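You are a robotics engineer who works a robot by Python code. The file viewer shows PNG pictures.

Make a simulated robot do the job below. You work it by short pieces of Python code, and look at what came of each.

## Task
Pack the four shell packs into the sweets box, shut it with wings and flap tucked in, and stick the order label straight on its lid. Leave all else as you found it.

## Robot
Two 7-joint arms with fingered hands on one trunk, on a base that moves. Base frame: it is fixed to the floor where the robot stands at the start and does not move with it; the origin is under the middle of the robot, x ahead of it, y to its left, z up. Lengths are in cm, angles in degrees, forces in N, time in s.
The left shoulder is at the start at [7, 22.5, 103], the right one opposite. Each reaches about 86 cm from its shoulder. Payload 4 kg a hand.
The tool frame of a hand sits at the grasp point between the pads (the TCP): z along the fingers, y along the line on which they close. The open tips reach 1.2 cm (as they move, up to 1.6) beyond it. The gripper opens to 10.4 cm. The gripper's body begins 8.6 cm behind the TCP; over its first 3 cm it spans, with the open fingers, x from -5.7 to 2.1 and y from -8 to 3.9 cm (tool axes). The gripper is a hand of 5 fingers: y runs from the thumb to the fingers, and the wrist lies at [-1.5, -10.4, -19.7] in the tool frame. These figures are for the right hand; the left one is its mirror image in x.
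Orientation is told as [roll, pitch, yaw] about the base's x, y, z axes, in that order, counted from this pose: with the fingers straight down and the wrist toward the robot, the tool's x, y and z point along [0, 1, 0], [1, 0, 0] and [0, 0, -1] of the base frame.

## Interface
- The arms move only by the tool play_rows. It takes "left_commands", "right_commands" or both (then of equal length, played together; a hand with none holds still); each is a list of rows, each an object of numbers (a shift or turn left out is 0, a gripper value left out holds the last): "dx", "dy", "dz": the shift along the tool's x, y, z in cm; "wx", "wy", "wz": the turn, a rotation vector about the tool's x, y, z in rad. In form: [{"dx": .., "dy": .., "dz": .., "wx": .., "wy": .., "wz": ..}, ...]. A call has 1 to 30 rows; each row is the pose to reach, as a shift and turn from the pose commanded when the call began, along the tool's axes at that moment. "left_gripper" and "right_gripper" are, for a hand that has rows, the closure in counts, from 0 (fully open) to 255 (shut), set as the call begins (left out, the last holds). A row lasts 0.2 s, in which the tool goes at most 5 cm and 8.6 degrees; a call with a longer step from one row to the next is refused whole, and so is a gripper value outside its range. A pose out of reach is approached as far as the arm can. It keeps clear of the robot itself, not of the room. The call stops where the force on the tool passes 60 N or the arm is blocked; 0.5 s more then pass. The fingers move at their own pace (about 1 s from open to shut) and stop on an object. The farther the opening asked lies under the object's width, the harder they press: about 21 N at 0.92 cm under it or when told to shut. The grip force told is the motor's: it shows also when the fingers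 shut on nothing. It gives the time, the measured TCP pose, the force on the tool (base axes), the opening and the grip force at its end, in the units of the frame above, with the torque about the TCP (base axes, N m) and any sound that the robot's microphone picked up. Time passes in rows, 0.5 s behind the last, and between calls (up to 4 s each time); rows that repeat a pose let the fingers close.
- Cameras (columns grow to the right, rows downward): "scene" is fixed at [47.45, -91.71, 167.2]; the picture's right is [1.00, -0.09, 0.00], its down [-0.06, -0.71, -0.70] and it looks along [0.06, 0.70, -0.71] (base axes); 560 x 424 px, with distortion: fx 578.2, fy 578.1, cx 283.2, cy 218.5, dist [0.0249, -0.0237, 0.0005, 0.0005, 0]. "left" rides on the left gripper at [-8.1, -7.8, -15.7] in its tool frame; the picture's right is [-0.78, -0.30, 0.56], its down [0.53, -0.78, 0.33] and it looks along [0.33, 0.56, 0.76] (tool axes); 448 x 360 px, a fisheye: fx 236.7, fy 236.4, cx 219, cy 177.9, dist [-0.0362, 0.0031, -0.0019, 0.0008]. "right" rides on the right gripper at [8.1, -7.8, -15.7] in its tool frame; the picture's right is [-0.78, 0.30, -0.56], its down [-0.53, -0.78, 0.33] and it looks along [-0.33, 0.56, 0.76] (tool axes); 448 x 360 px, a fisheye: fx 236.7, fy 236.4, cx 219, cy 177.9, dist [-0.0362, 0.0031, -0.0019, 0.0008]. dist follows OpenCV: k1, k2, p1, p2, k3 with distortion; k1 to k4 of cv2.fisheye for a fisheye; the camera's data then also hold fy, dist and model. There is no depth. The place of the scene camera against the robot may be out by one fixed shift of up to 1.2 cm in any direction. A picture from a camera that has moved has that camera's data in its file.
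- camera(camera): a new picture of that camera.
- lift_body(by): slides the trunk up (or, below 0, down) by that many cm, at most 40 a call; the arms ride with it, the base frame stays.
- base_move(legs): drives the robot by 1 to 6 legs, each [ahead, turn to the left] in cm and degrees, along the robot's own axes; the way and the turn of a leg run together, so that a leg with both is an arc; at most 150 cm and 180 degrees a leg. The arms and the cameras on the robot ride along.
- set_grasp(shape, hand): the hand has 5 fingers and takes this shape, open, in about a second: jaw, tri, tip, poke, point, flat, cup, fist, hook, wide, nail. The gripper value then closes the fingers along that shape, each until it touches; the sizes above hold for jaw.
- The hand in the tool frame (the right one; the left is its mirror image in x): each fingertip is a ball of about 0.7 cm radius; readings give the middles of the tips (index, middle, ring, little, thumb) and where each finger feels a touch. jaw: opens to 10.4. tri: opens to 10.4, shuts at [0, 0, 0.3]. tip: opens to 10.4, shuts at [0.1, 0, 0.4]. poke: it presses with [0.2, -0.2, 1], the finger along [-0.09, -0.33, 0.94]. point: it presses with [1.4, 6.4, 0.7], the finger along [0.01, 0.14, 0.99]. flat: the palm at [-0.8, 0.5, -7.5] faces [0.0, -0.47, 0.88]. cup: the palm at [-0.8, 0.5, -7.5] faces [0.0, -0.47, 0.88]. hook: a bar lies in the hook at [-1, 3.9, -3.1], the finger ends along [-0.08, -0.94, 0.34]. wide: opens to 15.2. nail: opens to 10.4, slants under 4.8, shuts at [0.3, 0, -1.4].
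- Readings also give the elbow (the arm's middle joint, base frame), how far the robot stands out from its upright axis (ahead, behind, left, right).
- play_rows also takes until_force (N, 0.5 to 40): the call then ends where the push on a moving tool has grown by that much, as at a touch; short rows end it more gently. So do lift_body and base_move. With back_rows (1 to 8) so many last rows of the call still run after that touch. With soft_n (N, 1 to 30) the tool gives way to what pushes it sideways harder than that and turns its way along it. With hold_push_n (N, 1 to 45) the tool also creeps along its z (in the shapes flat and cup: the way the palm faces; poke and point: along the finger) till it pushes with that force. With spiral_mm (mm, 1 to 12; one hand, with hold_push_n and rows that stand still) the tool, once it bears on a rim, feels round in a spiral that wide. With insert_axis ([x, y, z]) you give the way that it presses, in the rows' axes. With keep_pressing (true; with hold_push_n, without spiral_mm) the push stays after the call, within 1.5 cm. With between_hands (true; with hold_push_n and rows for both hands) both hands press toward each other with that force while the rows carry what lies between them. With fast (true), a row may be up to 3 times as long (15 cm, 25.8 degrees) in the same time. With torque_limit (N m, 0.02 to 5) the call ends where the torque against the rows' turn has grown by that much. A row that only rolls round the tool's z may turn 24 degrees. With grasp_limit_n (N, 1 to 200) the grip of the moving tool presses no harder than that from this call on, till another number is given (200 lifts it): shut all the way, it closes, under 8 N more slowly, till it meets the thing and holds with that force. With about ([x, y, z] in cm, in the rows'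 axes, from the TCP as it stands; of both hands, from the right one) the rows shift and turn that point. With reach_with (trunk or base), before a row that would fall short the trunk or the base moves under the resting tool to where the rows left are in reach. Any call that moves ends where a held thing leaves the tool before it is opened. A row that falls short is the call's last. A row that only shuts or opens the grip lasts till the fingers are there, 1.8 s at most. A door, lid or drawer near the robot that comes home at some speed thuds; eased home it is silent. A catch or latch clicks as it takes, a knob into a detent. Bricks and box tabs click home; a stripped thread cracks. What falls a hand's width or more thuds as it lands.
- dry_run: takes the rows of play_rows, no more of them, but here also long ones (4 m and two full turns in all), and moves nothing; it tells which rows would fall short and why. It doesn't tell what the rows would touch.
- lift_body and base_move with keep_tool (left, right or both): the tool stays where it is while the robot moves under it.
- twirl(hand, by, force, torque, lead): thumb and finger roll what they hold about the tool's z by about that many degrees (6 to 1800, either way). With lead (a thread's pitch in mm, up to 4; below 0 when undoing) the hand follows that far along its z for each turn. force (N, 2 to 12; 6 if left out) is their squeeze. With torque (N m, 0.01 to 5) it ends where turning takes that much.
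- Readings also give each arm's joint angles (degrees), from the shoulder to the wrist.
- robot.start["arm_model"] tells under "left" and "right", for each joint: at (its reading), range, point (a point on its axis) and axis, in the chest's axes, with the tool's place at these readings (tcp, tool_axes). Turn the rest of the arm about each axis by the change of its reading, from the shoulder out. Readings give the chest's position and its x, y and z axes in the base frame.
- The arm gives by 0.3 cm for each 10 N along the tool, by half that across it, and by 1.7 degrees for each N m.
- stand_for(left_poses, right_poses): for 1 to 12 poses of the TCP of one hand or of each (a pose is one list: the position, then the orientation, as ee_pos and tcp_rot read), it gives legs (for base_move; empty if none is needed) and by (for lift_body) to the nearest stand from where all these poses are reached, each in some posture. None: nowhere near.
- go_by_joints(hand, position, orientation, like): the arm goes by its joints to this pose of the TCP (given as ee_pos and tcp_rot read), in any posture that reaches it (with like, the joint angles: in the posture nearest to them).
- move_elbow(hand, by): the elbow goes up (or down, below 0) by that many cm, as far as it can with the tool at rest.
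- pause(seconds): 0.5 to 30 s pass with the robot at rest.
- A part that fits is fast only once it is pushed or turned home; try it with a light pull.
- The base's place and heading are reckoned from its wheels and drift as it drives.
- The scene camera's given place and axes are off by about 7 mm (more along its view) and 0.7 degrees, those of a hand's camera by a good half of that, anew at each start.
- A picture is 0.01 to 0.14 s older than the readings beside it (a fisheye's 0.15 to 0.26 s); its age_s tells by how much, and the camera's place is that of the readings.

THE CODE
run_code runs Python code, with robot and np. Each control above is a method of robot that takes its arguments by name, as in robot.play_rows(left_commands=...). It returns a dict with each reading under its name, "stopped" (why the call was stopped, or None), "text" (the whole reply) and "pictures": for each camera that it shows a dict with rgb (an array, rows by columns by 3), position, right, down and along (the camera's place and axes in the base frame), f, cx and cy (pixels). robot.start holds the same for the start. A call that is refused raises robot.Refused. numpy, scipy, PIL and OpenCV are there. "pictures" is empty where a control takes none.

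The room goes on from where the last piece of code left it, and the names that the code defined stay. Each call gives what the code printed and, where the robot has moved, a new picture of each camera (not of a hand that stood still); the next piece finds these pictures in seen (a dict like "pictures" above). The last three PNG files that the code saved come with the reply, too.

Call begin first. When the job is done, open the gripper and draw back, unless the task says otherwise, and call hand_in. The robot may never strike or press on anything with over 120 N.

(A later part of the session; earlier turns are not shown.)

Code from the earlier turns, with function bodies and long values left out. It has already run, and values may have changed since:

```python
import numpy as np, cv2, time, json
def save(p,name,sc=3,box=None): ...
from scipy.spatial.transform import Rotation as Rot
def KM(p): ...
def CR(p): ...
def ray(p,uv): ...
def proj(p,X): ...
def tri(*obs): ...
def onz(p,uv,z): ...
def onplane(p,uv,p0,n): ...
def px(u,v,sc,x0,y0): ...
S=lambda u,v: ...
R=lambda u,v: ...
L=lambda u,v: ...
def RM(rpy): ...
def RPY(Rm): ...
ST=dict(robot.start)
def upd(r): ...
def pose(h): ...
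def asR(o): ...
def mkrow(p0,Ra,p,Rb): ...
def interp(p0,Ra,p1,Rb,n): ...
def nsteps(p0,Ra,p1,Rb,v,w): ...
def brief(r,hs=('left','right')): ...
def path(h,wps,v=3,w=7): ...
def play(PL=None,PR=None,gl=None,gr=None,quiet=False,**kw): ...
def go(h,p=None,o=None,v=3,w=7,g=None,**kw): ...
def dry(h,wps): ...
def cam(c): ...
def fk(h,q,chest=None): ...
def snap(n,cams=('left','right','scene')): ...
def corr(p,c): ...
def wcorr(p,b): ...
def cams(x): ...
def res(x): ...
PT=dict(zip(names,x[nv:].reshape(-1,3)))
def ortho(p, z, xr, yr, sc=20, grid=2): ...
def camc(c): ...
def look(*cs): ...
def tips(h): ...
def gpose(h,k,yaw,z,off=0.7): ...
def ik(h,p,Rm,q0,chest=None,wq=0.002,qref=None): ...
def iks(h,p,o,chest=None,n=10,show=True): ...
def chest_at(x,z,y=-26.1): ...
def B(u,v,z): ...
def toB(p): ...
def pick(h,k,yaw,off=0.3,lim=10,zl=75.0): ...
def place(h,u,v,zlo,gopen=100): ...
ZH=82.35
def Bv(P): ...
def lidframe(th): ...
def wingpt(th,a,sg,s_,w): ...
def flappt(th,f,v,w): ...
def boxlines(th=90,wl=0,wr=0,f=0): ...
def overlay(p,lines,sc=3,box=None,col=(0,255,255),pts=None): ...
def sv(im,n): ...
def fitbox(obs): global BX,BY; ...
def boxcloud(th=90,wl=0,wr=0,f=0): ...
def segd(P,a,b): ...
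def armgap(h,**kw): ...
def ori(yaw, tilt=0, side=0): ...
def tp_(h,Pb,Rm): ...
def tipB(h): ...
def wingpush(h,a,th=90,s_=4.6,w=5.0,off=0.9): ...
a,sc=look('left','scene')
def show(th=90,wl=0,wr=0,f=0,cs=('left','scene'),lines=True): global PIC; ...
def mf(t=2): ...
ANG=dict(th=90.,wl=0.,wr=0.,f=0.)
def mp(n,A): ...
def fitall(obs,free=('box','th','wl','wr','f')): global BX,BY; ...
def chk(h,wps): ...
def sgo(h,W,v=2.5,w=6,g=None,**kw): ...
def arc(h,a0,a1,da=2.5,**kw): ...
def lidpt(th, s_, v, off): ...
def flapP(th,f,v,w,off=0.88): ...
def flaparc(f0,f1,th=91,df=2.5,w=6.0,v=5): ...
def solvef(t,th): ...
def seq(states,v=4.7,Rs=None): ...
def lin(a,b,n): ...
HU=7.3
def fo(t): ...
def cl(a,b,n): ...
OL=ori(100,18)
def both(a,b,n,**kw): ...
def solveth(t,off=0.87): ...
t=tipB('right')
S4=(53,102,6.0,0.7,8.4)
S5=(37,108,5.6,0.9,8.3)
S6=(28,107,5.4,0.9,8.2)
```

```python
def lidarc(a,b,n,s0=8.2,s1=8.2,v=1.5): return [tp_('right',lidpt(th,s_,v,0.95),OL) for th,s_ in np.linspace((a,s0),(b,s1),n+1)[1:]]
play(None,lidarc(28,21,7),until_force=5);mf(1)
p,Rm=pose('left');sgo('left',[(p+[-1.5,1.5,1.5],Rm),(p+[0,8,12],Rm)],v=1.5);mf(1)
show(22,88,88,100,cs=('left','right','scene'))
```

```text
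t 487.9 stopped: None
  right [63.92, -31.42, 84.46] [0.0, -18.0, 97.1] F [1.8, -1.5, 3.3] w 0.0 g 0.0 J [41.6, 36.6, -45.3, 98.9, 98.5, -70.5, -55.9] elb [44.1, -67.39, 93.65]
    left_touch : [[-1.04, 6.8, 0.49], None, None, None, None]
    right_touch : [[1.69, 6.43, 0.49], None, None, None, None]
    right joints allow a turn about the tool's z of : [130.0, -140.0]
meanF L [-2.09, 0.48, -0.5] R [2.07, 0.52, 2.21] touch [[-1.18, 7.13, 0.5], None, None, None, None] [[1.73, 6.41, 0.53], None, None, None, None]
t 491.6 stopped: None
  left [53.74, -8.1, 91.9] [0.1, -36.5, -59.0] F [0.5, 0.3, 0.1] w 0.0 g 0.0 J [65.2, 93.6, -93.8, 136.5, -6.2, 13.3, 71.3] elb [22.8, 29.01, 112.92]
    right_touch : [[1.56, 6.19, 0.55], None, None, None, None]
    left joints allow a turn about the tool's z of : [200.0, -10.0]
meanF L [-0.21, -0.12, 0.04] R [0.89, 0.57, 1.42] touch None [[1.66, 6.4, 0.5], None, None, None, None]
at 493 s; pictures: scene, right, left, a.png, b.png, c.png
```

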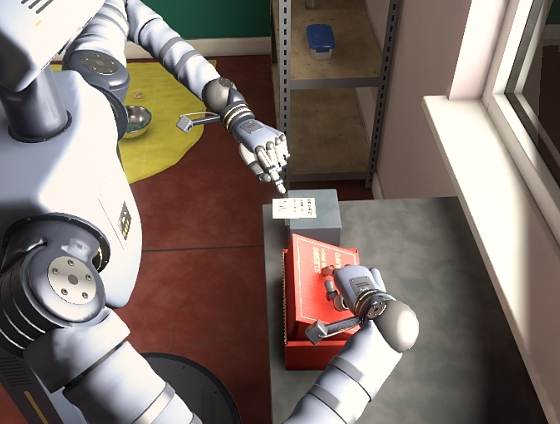

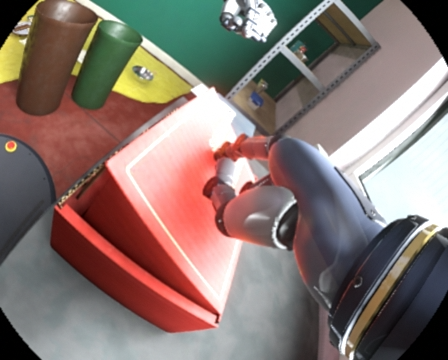

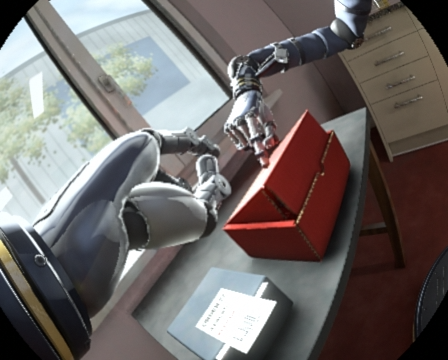

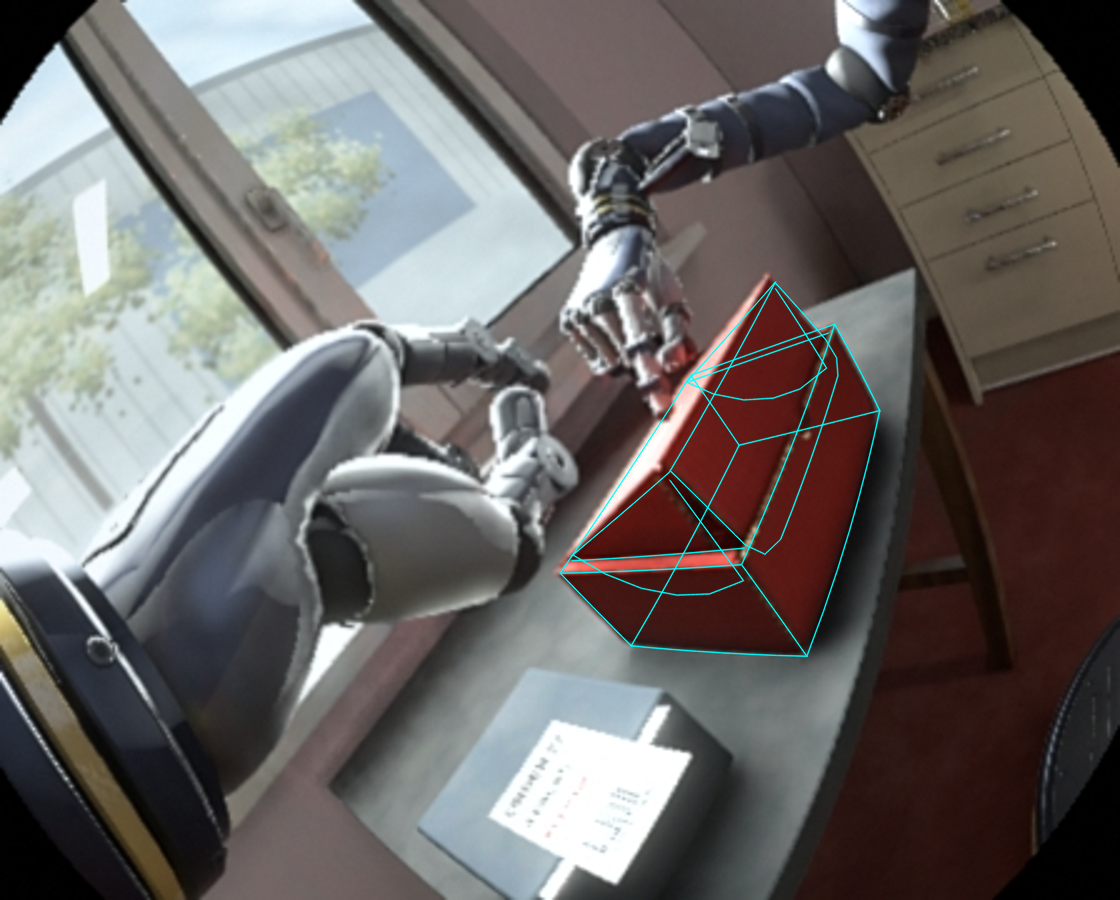

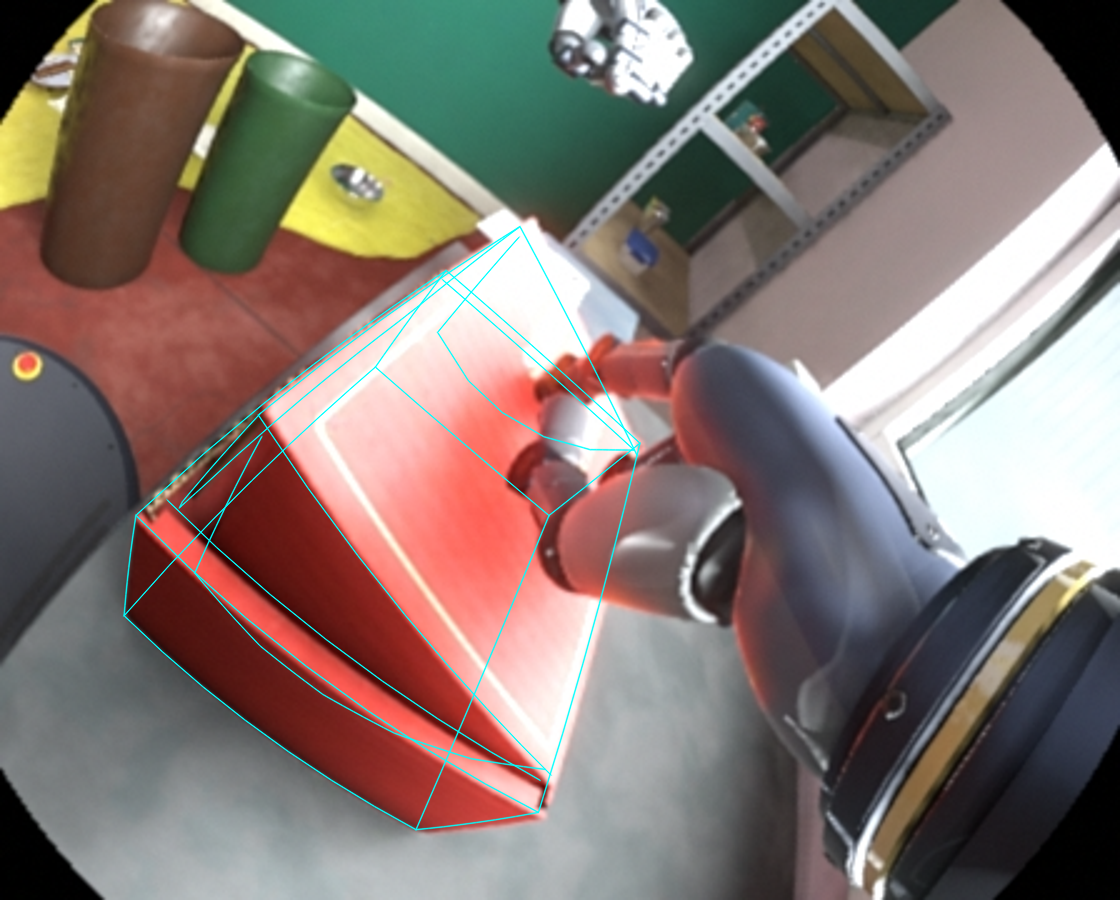

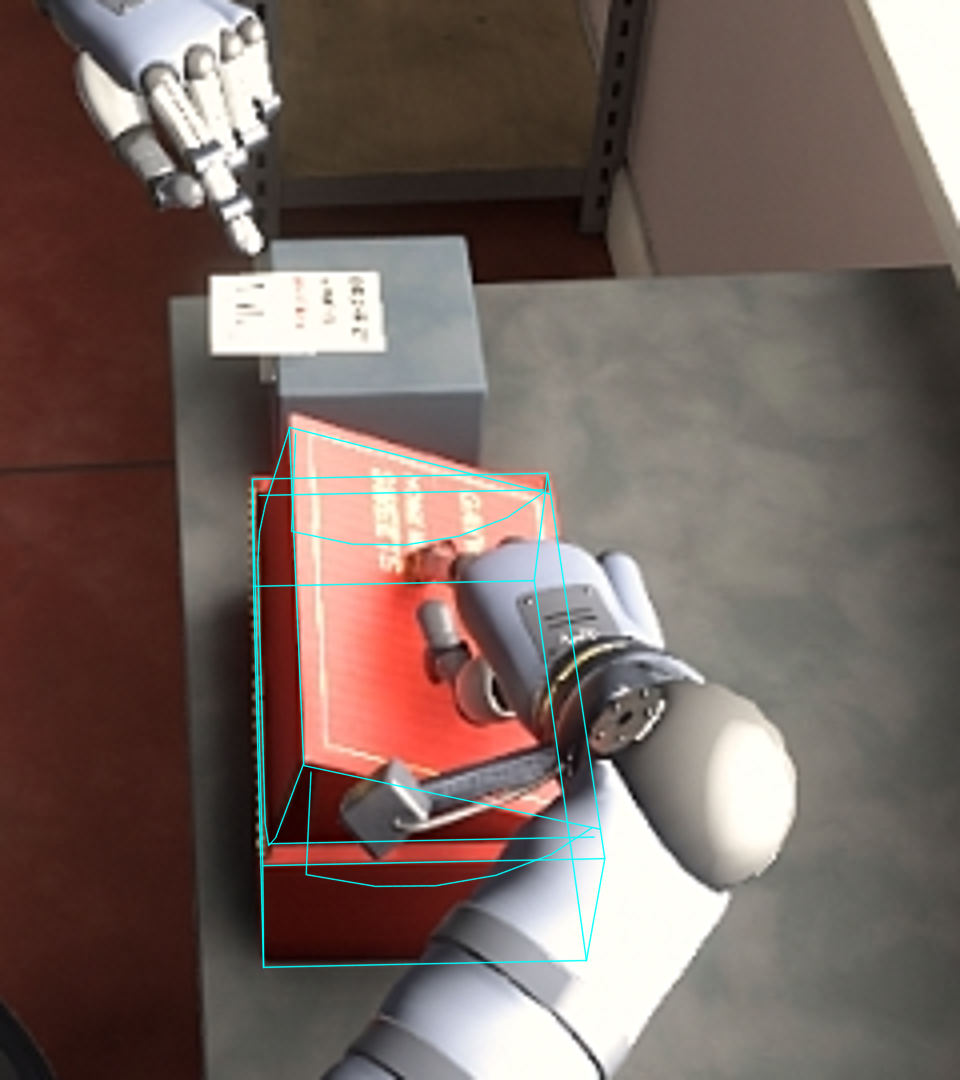

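```python
play(None,lidarc(21,6,12,8.2,8.0),until_force=6);mf(1)
r=play(None,lidarc(6,-2,12,8.0,7.9),until_force=6);mf(1);print(tipB('right'))
show(0,90,90,90,cs=('left','right','scene'))
```

```text
t 495.9 stopped: None
  right [63.08, -31.36, 82.12] [-0.3, -17.8, 96.8] F [0.1, -0.8, 1.3] w 0.01 g 0.1 J [38.7, 36.9, -45.9, 99.3, 96.8, -68.3, -57.5] elb [43.25, -67.1, 92.93]
    right_touch : [[1.39, 6.11, 0.47], None, None, None, None]
    right joints allow a turn about the tool's z of : [130.0, -140.0]
meanF L [0.03, -0.07, 0.2] R [0.02, 0.01, 1.83] touch None [[1.51, 6.05, 0.51], None, None, None, None]
t 499.7 stopped: None
  right [63.16, -31.31, 80.93] [0.3, -18.1, 97.2] F [1.1, -0.2, 2.5] w 0.01 g 0.1 J [38.0, 36.3, -46.1, 97.6, 97.2, -68.5, -59.4] elb [43.06, -66.64, 92.39]
    right_touch : [[1.45, 6.15, 0.55], None, None, None, None]
    right joints allow a turn about the tool's z of : [130.0, -140.0]
meanF L [-0.12, -0.2, 0.03] R [-0.38, 0.14, 1.88] touch None [[1.41, 6.01, 0.63], None, None, None, None]
[-0.63  1.57 82.82]
at 501 s; pictures: scene, right, a.png, b.png, c.png
```

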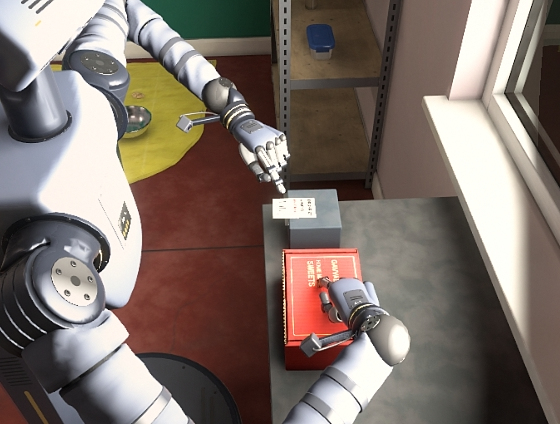

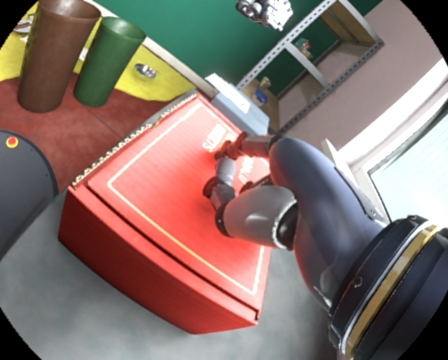

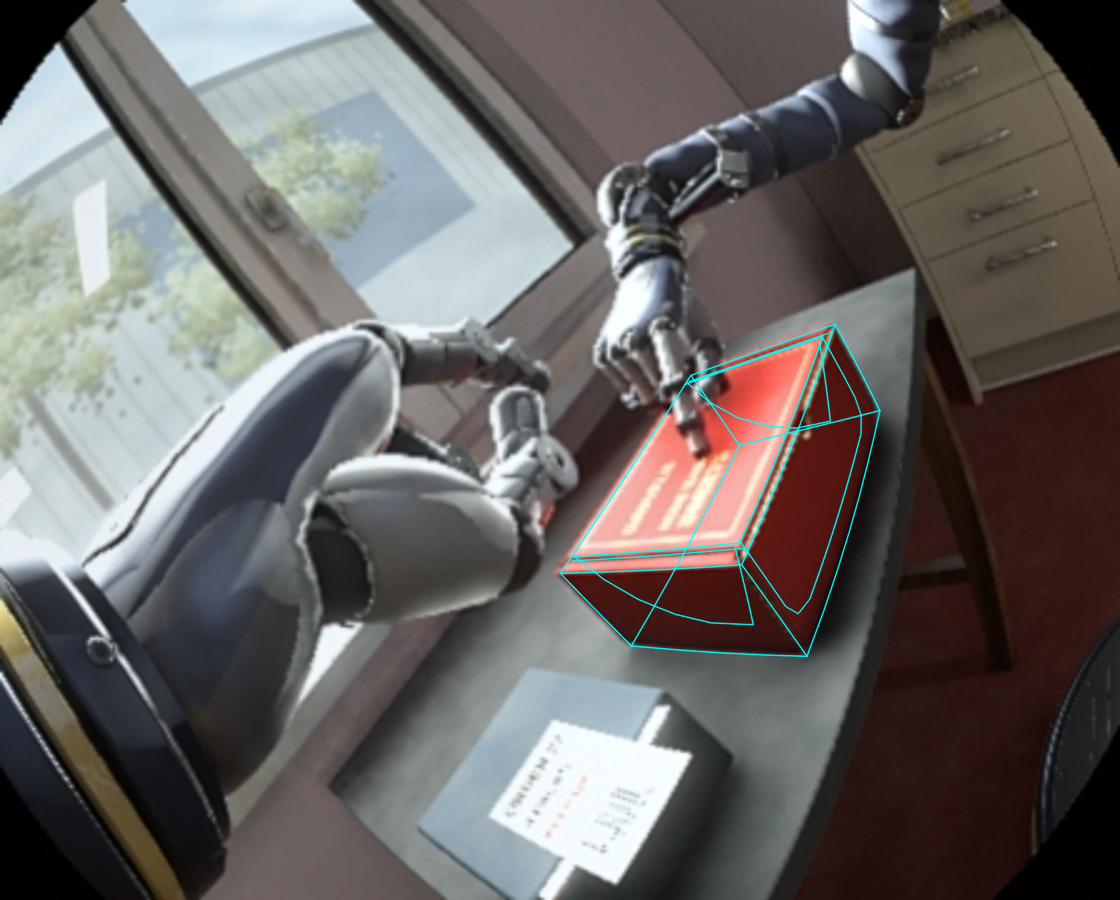

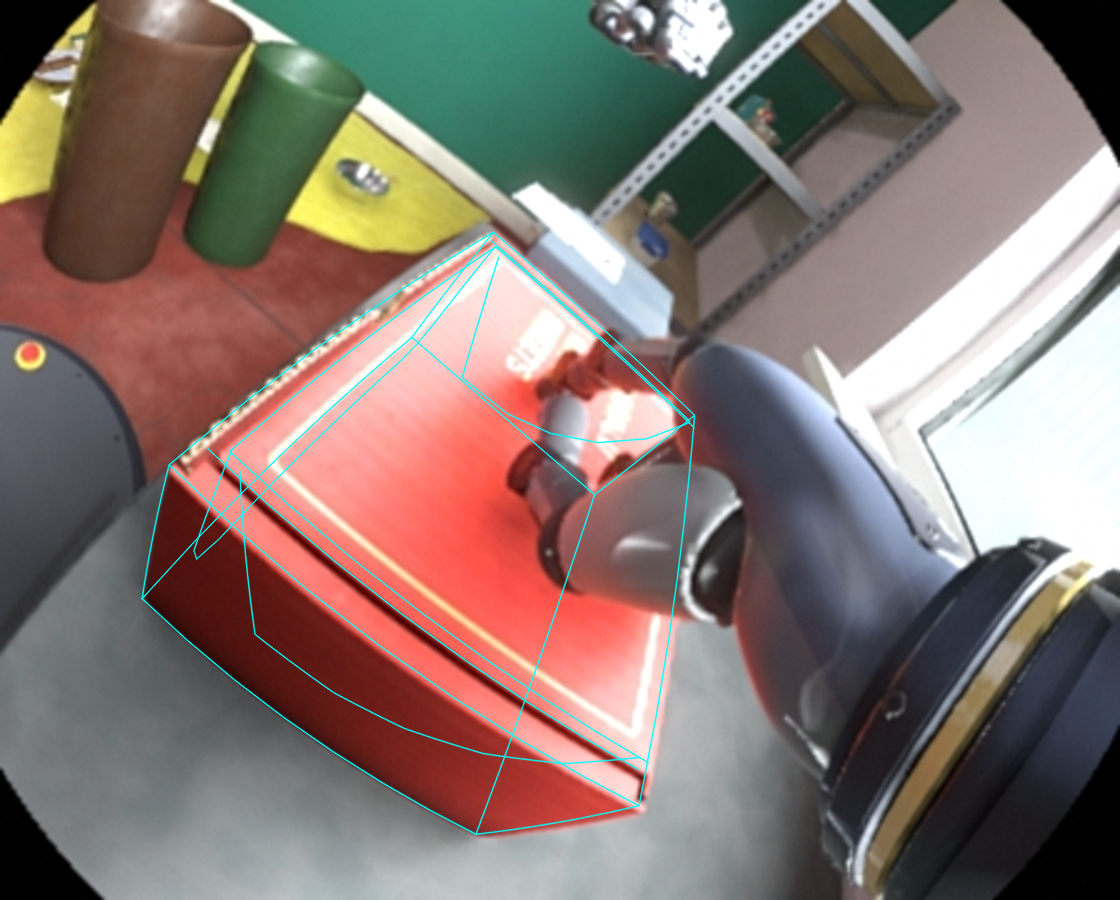

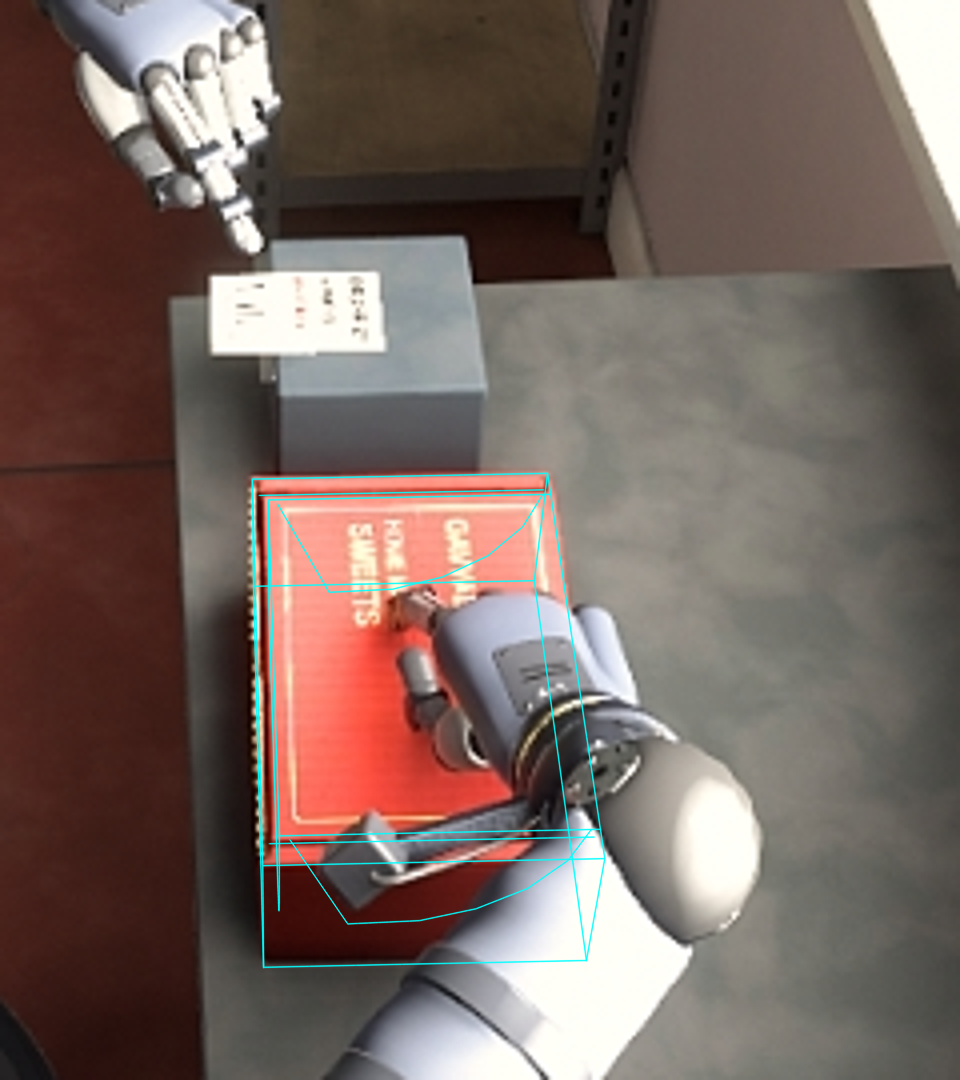

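```python
p,Rm=pose('right')
r=go('right',p+[0,0,-0.6],Rm,v=0.06,until_force=4);mf(1);print(tipB('right'))
p,Rm=pose('right')
go('right',p+[0,0,2],Rm,v=0.25);mf(1)
go('right',p+[-1,-8,9],Rm,v=1.5);mf(5)
show(0,90,90,90,cs=('left','right','scene'),lines=False)
```

```text
t 503.5 stopped: None
  right [63.19, -31.46, 80.58] [0.2, -18.4, 97.1] F [-0.1, -1.3, 4.7] w 0.0 g 0.0 J [37.5, 36.2, -46.1, 97.1, 97.3, -68.2, -60.2] elb [43.21, -67.18, 92.15]
    right_touch : [[1.41, 6.18, 0.37], None, None, None, None]
    right joints allow a turn about the tool's z of : [140.0, -140.0]
meanF L [0.14, 0.06, -0.04] R [0.92, -0.73, 4.84] touch None [[1.39, 6.23, 0.36], None, None, None, None]
[-0.55  1.47 82.63]
t 506.6 stopped: None
  right [63.18, -31.42, 82.42] [0.3, -17.9, 97.2] F [-0.4, -0.3, -0.4] w 0.0 g 0.1 J [39.1, 36.6, -45.6, 98.9, 97.3, -69.3, -57.5] elb [43.26, -67.08, 92.7]
    right joints allow a turn about the tool's z of : [130.0, -140.0]
meanF L [0.05, -0.02, 0.03] R [0.05, 0.0, 0.12] touch None None
t 509.5 stopped: None
  right [62.01, -39.52, 89.43] [0.0, -18.5, 97.1] F [-0.4, 1.1, 0.1] w 0.0 g 0.1 J [39.7, 48.2, -36.6, 104.8, 108.3, -76.3, -57.5] elb [40.66, -72.1, 96.35]
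    right joints allow a turn about the tool's z of : [190.0, -140.0]
meanF L [0.01, -0.11, -0.12] R [0.01, 0.04, 0.0] touch None None
at 515 s; pictures: scene, right, a.png, b.png, c.png
```

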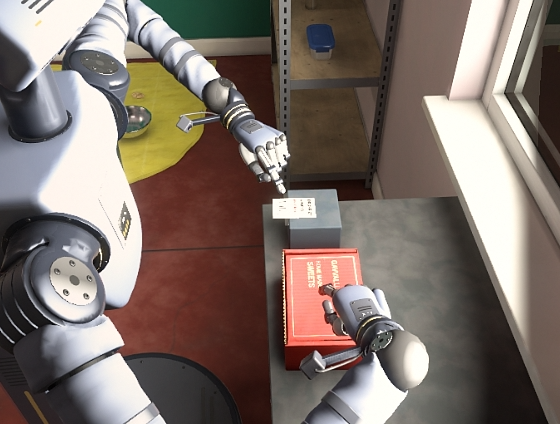

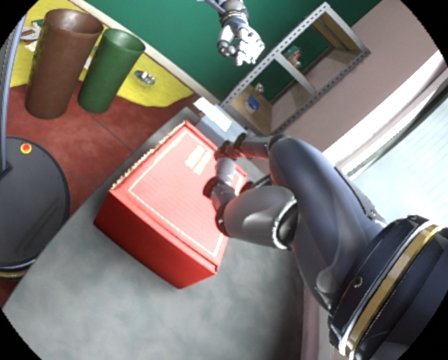

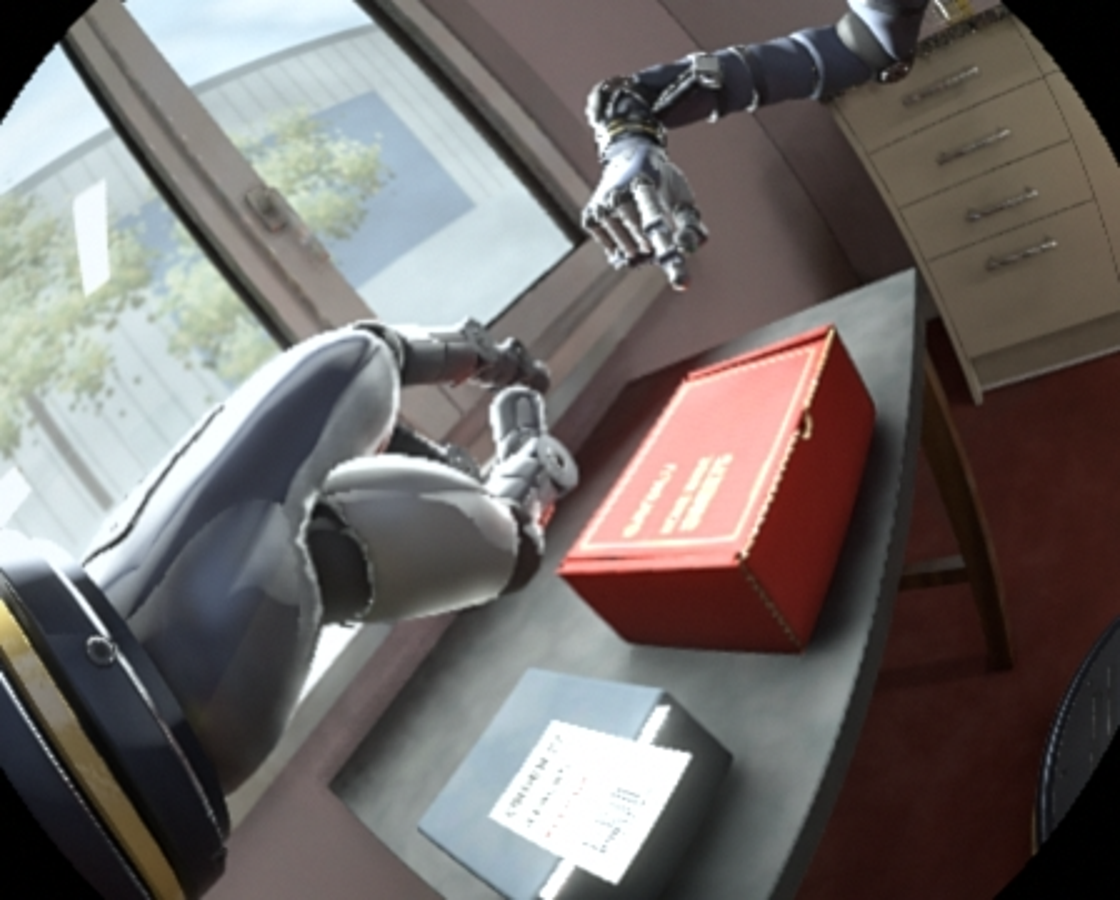

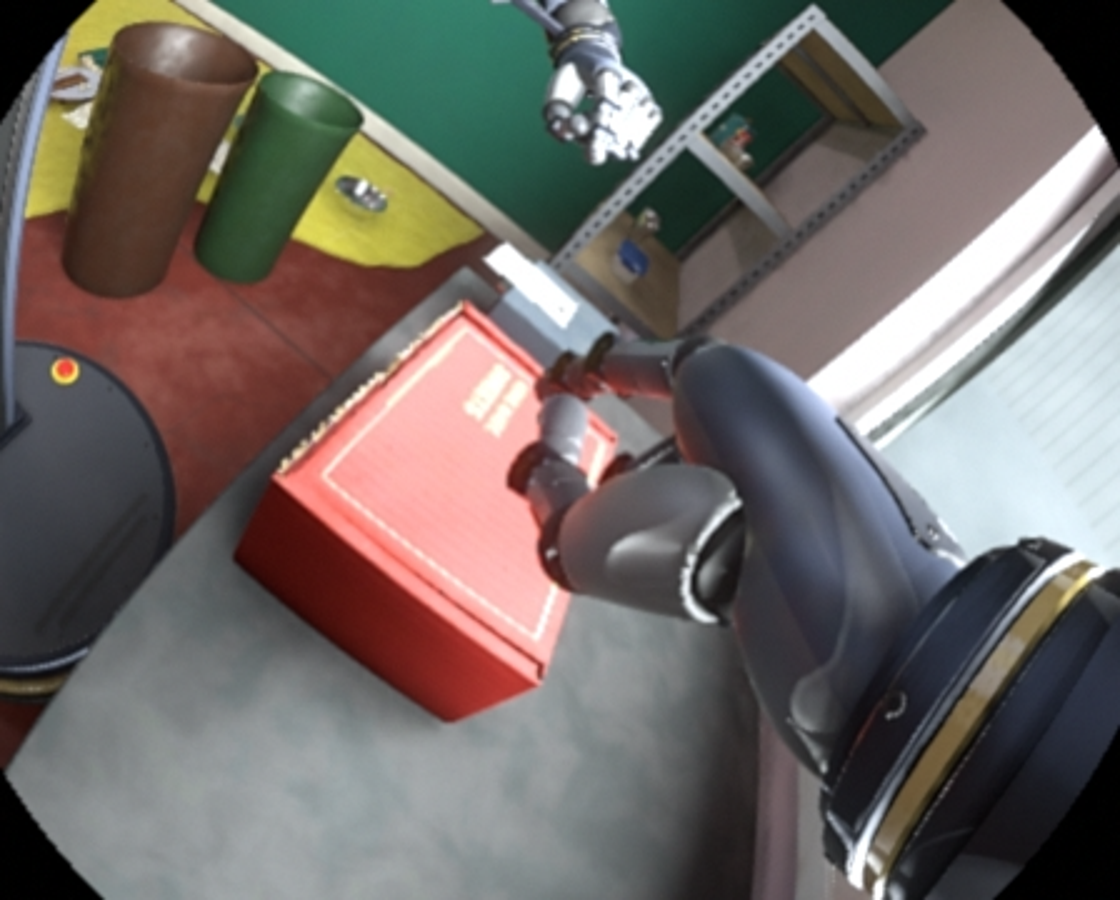

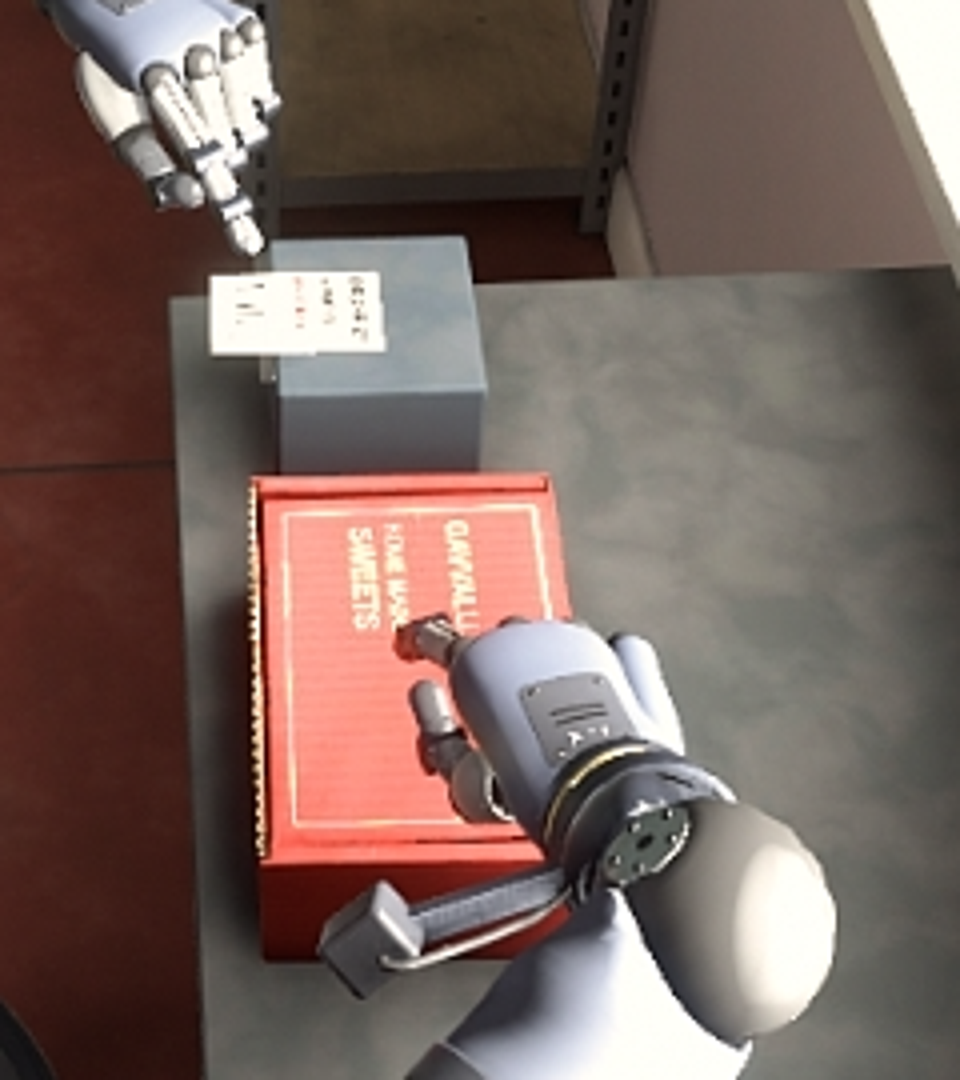

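```python
sgo('right',[([64,-52,92],[0,-10,85])])
r=upd(robot.base_move(legs=[[-13,0]]));brief(r);print(ST['robot x, y, heading'],ST['chest position'])
def oriW(yaw,tilt): return RM([0,0,yaw])@Rot.from_euler('x',-tilt,degrees=True).as_matrix()
for p,o in [([47,-3,84],oriW(-3.4,90)),([55,-3,81.6],oriW(-3.4,90)),([57,-31,87],oriW(-4,55))]:
    print(p,RPY(o));iks('left',p,o,n=5)
```

```text
t 516.7 stopped: None
  right [64.04, -52.0, 92.04] [0.4, -10.2, 84.6] F [0.5, 0.3, 0.8] w 0.0 g 0.1 J [39.4, 63.2, -30.6, 102.4, 111.4, -79.0, -56.2] elb [36.79, -77.54, 102.03]
    right joints allow a turn about the tool's z of : [200.0, -140.0]
t 518.5 stopped: None
  left [40.57, -8.26, 91.8] [-0.1, -36.4, -59.1] F [-0.7, -0.3, -0.5] w 0.0 g 0.1 J [65.2, 93.5, -93.9, 136.5, -5.8, 13.2, 70.9] elb [10.07, 28.87, 113.07]
  right [50.82, -52.23, 92.01] [0.4, -10.1, 84.5] F [-0.2, 0.3, 0.0] w 0.0 g 0.1 J [39.5, 63.1, -30.7, 102.4, 111.4, -79.1, -56.2] elb [23.38, -77.61, 101.95]
[4.09, -26.52, 0.8] [4.11, -26.66, 113.18]
solution.py:74: UserWarning: Gimbal lock detected. Setting third angle to zero since it is not possible to uniquely determine all angles.
[47, -3, 84] [ -3.4 -90.    0. ]
   [-25.  21. -13. 103.  26.  55. -15.] margin 41 elbow [-1.  7. 84.]
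   [-26.   9.  -1. 103.   6.  51.   1.] margin 32 elbow [-2.  1. 83.]
   [ 29.  54. -99. 103.  80. 101. -48.] margin 14 elbow [20. 21. 95.]
   [ -23.  -14.   19.  103.  150.  -56. -149.] margin 9 elbow [ -0. -12.  83.]
   [-22. -16.  21. 103. -33.  58.  33.] margin 7 elbow [  1. -13.  83.]
[55, -3, 81.6] [ -3.4 -90.    0. ]
   [ -9.  21. -18.  88.  30.  56. -15.] margin 44 elbow [ 7.  7. 82.]
   [-12.  10.  -5.  88.   9.  52.  -0.] margin 33 elbow [ 6.  1. 81.]
   [-11.  -3.   9.  88. -14.  52.  16.] margin 20 elbow [ 6. -5. 80.]
   [  42.   45. -107.   88.   91.  101.  -40.] margin 14 elbow [26. 18. 94.]
   [  -9.  -13.   21.   88.  147.  -57. -151.] margin 10 elbow [  8. -11.  81.]
[57, -31, 87] [  0. -55.  -4.]
   [ 35.  14. -79. 107. 127.  78. -98.] margin 37 elbow [29.  2. 87.]
   [ 17.   7. -60. 107. -63. -61.  70.] margin 30 elbow [21. -1. 82.]
   [   5.   -2.  -47.  107.  111.   46. -118.] margin 21 elbow [15. -6. 80.]
   [  4.  -2. -46. 107. -69. -45.  62.] margin 21 elbow [14. -7. 80.]
at 519 s; pictures: scene, right, left
```

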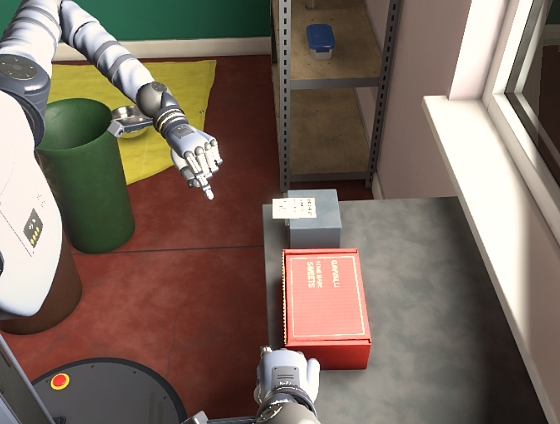

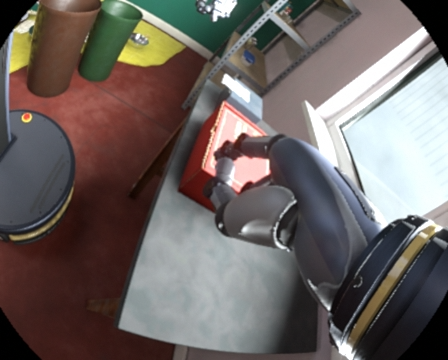

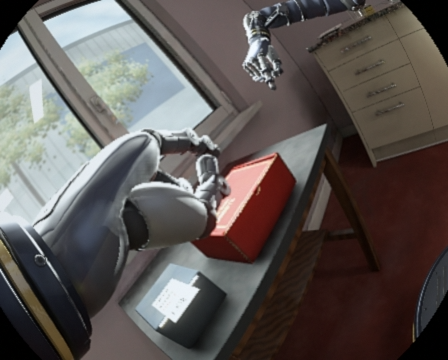

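```python
import warnings;warnings.filterwarnings('ignore')
tp=[42,-3,91];to=oriW(-10,72)
qr=np.array([-25,25,-15,120,30,35,-15.])
q,e,m=ik('left',np.array(tp,float),to,qr,qref=qr);print(q,e,m)
q0=np.array(ST['left_joint angles'])
for t in np.linspace(0,1,7):
    pp,RR_,J=fk('left',q0+(q-q0)*t);print(pp,RPY(RR_),J[3],J[5])
```

```text
[-45.34  26.41   1.26 134.39  34.42  23.48 -16.1 ] 0.0004946626917911142 9.60621171557051
[40.59 -8.35 91.93] [ -0.   -36.45 -59.08] [ 10.09  29.03 113.07] [ 31.53   9.69 101.59]
[ 38.97 -15.3   92.11] [  3.65 -43.46 -72.64] [ 15.09  28.49 109.13] [32.87  4.99 99.28]
[ 37.74 -20.96  94.12] [  8.26 -55.2  -80.49] [ 16.88  26.73 102.75] [32.74  0.68 96.81]
[ 38.31 -23.34  97.04] [ 13.48 -68.26 -80.51] [14.66 23.88 95.9 ] [31.58 -2.15 94.57]
[ 40.86 -21.12  98.54] [  9.83 -78.34 -63.49] [ 8.67 20.09 90.66] [29.61 -2.81 92.29]
[ 43.3  -14.01  96.48] [-10.36 -79.65 -23.41] [ 0.11 15.53 88.72] [26.3  -1.17 89.65]
[42. -3. 91.] [ -0. -72. -10.] [-9.16 10.36 91.01] [20.6   2.3  87.17]
at 519 s; pictures: none, as the robot has not moved
```

```python
r=upd(robot.go_by_joints(hand='left',position=tp,orientation=[float(a) for a in RPY(to)],like=[float(a) for a in q]));brief(r,['left'])
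upd(robot.set_grasp(shape='tri',hand='left'))
OP=oriW(-3.4,90)
sgo('left',[([46,-3,84],OP)],g=175);print(ST['left_fingertips'])
LAB=np.array([PT['lFL'],PT['lFR'],PT['lBR'],PT['lBL'],PT['lFL']]);DSP=np.array([PT['dFL'],PT['dFR'],PT['dBR'],PT['dBL'],PT['dFL']])
a,=look('left');sv(overlay(a,[LAB,DSP]+boxlines(0,90,90,90)[:6],3),'a.png')
```

```text
Traceback (most recent call last):
  File "code84", line 2, in <module>
    r=upd(robot.go_by_joints(hand='left',position=tp,orientation=[float(a) for a in RPY(to)],like=[float(a) for a in q]));brief(r,['left'])
          ~~~~~~~~~~~~~~~~~~^^^^^^^^^^^^^^^^^^^^^^^^^^^^^^^^^^^^^^^^^^^^^^^^^^^^^^^^^^^^^^^^^^^^^^^^^^^^^^^^^^^^^^^^^^^^
Refused: it found no way there; nothing moved
at 519 s; pictures: scene
```

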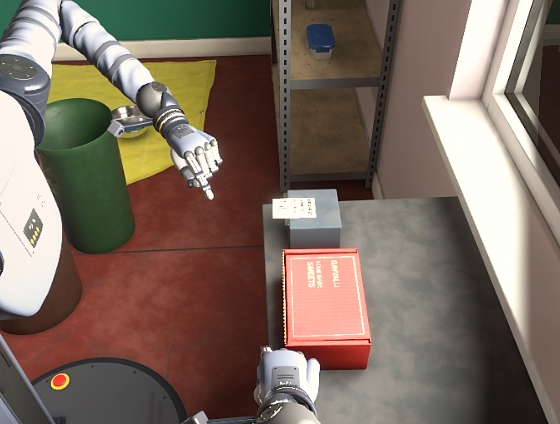

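```python
r=upd(robot.move_elbow(hand='left',by=-20));brief(r,['left'])
OP=oriW(-3.4,90)
dry('left',[([48,-3,91],oriW(-30,60)),([48,-3,87],oriW(-3.4,80)),([49,-3,83],OP),([55,-3,81.6],OP),([57,-31,87],oriW(-4,55))])
```

```text
t 520.6 stopped: None
  left [40.52, -8.51, 92.03] [-0.1, -36.4, -59.2] F [-0.3, 0.0, -0.3] w 0.0 g 0.1 J [111.0, 95.6, -137.1, 136.8, -25.2, 14.5, 89.9] elb [8.88, 29.03, 111.01]
    left hand out of reach, approached as far as the arm can : row 1
every row is in reach
left fingertips at the last pose, as now bent (base frame): [[60.6, -32.5, 92.1], [52.1, -29.5, 89.6], [51.6, -28.0, 89.7], [51.3, -26.7, 89.9], [56.5, -32.6, 90.9]]
at 521 s; pictures: scene
```

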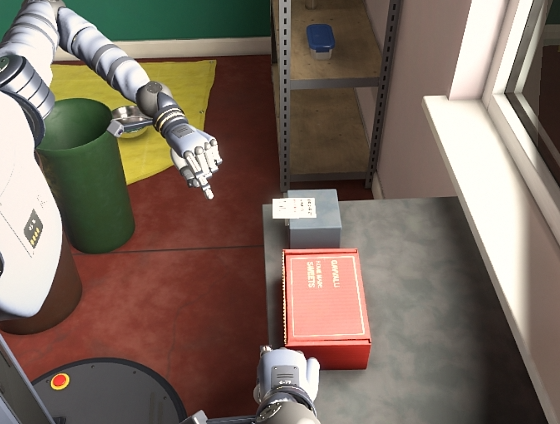

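```python
upd(robot.set_grasp(shape='tri',hand='left'))
sgo('left',[([48,-3,91],oriW(-30,60))],g=175)
sgo('left',[([47,-3,88],oriW(-3.4,80))]);print(ST['left_fingertips'])
```

```text
t 523.7 stopped: None
  left [48.03, -3.01, 91.01] [-0.3, -60.0, -29.4] F [0.0, 0.3, -0.6] w 3.18 g 0.0 J [97.7, 84.3, -147.1, 129.7, 89.2, 50.1, -27.8] elb [14.59, 28.53, 111.2]
    left joints allow a turn about the tool's z of : [200.0, -60.0]
t 525.4 stopped: None
  left [46.8, -2.98, 87.94] [0.1, -80.0, -3.8] F [-0.6, 0.2, 0.3] w 3.16 g 0.1 J [48.4, 60.8, -117.3, 120.3, 92.3, 98.8, -54.7] elb [22.57, 24.03, 100.32]
    left joints allow a turn about the tool's z of : [100.0, -130.0]
[[-0.84, 2.31, 0.39], [0.88, 2.32, 0.31], [2.5, -0.67, -5.53], [3.62, -0.86, -6.22], [0.0, -2.37, 0.32]]
at 525 s; pictures: scene, left
```

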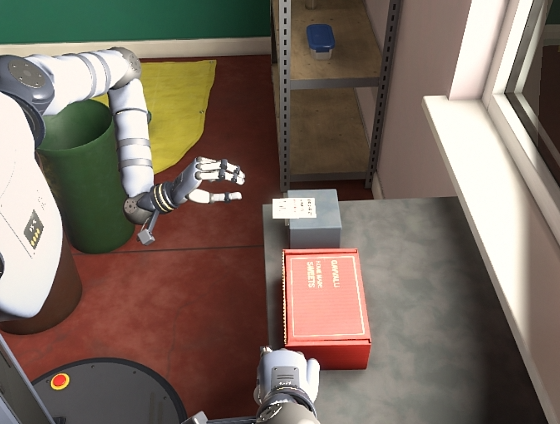

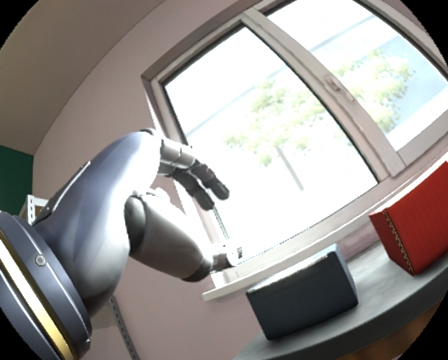

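```python
P=look('left','right','scene')
print(type(P))
import inspect
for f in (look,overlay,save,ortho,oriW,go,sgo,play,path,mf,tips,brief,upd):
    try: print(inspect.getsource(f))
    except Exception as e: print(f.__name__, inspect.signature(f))
```

```text
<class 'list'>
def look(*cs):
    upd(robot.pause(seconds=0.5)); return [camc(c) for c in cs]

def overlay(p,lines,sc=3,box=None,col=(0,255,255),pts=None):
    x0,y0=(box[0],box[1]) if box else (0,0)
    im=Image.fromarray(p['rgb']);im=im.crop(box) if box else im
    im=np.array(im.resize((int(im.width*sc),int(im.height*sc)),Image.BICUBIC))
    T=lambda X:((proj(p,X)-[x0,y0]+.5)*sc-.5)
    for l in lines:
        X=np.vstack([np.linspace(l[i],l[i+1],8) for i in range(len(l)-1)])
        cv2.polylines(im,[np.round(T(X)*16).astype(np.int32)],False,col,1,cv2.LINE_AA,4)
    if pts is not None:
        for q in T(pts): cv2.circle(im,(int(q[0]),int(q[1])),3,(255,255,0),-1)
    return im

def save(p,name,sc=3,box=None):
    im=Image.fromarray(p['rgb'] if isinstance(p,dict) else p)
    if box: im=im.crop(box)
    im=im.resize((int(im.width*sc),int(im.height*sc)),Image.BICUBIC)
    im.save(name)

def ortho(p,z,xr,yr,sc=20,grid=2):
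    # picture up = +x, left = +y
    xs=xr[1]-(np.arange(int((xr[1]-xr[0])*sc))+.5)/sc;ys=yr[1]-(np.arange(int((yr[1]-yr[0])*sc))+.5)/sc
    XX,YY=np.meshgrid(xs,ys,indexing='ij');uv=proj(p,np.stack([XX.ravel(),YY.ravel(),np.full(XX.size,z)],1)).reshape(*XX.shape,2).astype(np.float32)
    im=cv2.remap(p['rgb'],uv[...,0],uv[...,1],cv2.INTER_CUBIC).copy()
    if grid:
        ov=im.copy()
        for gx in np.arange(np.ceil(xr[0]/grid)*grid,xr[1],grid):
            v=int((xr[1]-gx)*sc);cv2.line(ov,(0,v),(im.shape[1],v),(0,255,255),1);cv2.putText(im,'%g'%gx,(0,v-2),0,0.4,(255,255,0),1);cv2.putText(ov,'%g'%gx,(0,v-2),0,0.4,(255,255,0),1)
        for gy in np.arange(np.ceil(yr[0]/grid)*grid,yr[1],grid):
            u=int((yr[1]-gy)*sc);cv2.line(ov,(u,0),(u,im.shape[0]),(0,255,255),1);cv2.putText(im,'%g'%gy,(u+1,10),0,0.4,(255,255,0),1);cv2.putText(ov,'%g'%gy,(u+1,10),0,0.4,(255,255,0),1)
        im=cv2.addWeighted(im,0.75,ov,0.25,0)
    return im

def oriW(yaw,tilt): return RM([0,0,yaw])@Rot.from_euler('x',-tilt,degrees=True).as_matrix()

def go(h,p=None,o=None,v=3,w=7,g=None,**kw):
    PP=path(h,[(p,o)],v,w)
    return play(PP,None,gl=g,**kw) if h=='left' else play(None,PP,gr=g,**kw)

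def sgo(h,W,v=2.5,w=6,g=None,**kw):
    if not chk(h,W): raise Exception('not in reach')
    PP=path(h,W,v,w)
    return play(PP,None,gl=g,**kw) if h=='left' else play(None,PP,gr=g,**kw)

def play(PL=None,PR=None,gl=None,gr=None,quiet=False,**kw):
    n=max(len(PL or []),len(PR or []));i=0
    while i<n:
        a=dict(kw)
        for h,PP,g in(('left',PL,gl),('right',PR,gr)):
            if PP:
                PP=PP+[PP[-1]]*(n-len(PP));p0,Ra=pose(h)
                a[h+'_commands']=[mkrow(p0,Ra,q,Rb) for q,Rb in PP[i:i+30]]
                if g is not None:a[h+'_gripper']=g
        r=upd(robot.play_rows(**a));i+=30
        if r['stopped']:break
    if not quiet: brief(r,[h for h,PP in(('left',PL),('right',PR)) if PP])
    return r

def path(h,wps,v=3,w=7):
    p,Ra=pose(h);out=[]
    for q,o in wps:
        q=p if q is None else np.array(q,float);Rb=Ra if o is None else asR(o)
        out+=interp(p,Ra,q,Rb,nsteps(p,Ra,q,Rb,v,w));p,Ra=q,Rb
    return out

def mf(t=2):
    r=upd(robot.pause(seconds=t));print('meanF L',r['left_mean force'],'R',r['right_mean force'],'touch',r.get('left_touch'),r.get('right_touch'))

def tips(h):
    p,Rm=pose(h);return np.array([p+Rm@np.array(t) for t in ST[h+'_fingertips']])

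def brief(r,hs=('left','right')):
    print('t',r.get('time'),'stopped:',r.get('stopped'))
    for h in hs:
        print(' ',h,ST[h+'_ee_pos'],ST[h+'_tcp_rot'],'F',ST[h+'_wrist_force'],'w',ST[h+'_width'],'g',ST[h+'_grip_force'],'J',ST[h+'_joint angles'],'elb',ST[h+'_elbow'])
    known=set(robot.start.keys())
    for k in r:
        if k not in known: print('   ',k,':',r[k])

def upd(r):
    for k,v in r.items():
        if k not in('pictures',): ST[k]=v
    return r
at 526 s; pictures: scene
```

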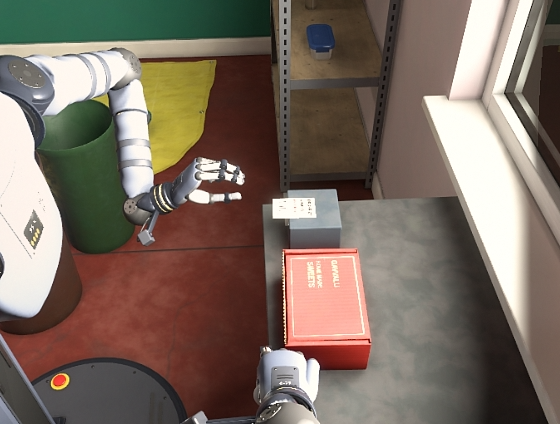

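```python
L,R,S=P
LAB=np.array([PT[k] for k in('lFL','lFR','lBR','lBL','lFL')]);DSP=np.array([PT[k] for k in('dFL','dFR','dBR','dBL','dFL')])
print(LAB,DSP)
sv(overlay(S,[LAB,DSP]+boxlines(0,90,90,90),5,(220,160,400,390)),'a.png')
sv(overlay(L,[LAB,DSP]+boxlines(0,90,90,90),2.5),'b.png')
sv(overlay(R,[LAB,DSP]+boxlines(0,90,90,90),2.5),'c.png')
print(L['position'],R['position'])
print(ST.keys())
```

```text
[[54.17 -0.01 81.5 ]
 [53.85 -6.12 81.51]
 [62.92 -6.64 81.53]
 [63.33 -0.58 81.55]
 [54.17 -0.01 81.5 ]] [[57.78  2.56 81.21]
 [57.08 -9.19 81.23]
 [67.61 -9.82 81.23]
 [68.46  1.91 81.33]
 [57.78  2.56 81.21]]
[30.08 -9.68 83.07] [ 42.06 -62.01 106.52]
dict_keys(['stopped', 'text', 'time', 'left_ee_pos', 'left_tcp_rot', 'left_wrist_force', 'left_torque', 'left_width', 'left_grip_force', 'left_shape', 'left_fingertips', 'left_joint angles', 'left_elbow', 'right_ee_pos', 'right_tcp_rot', 'right_wrist_force', 'right_torque', 'right_width', 'right_grip_force', 'right_shape', 'right_fingertips', 'right_joint angles', 'right_elbow', 'trunk travel left (down, up)', 'robot x, y, heading', 'stands out', 'chest position', 'chest axes', 'pictures', 'arm_model', "left joints allow a turn about the tool's z of", "right joints allow a turn about the tool's z of", 'left_mean force', 'right_mean force', 'right hand out of reach, approached as far as the arm can', 'right_touch', 'stopped in row 15 (right hand)', 'heard', 'stopped in row 19 (right hand)', 'stopped in row 14 (right hand)', 'stopped in row 12 (right hand)', 'stopped in row 11 (right hand)', 'left_touch', 'stopped in row 13 (left hand)', 'stopped in row 12 (left hand)', 'left hand out of reach, approached as far as the arm can', 'right_still pressing with', 'left_still pressing with'])
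at 526 s; pictures: a.png, b.png, c.png
```

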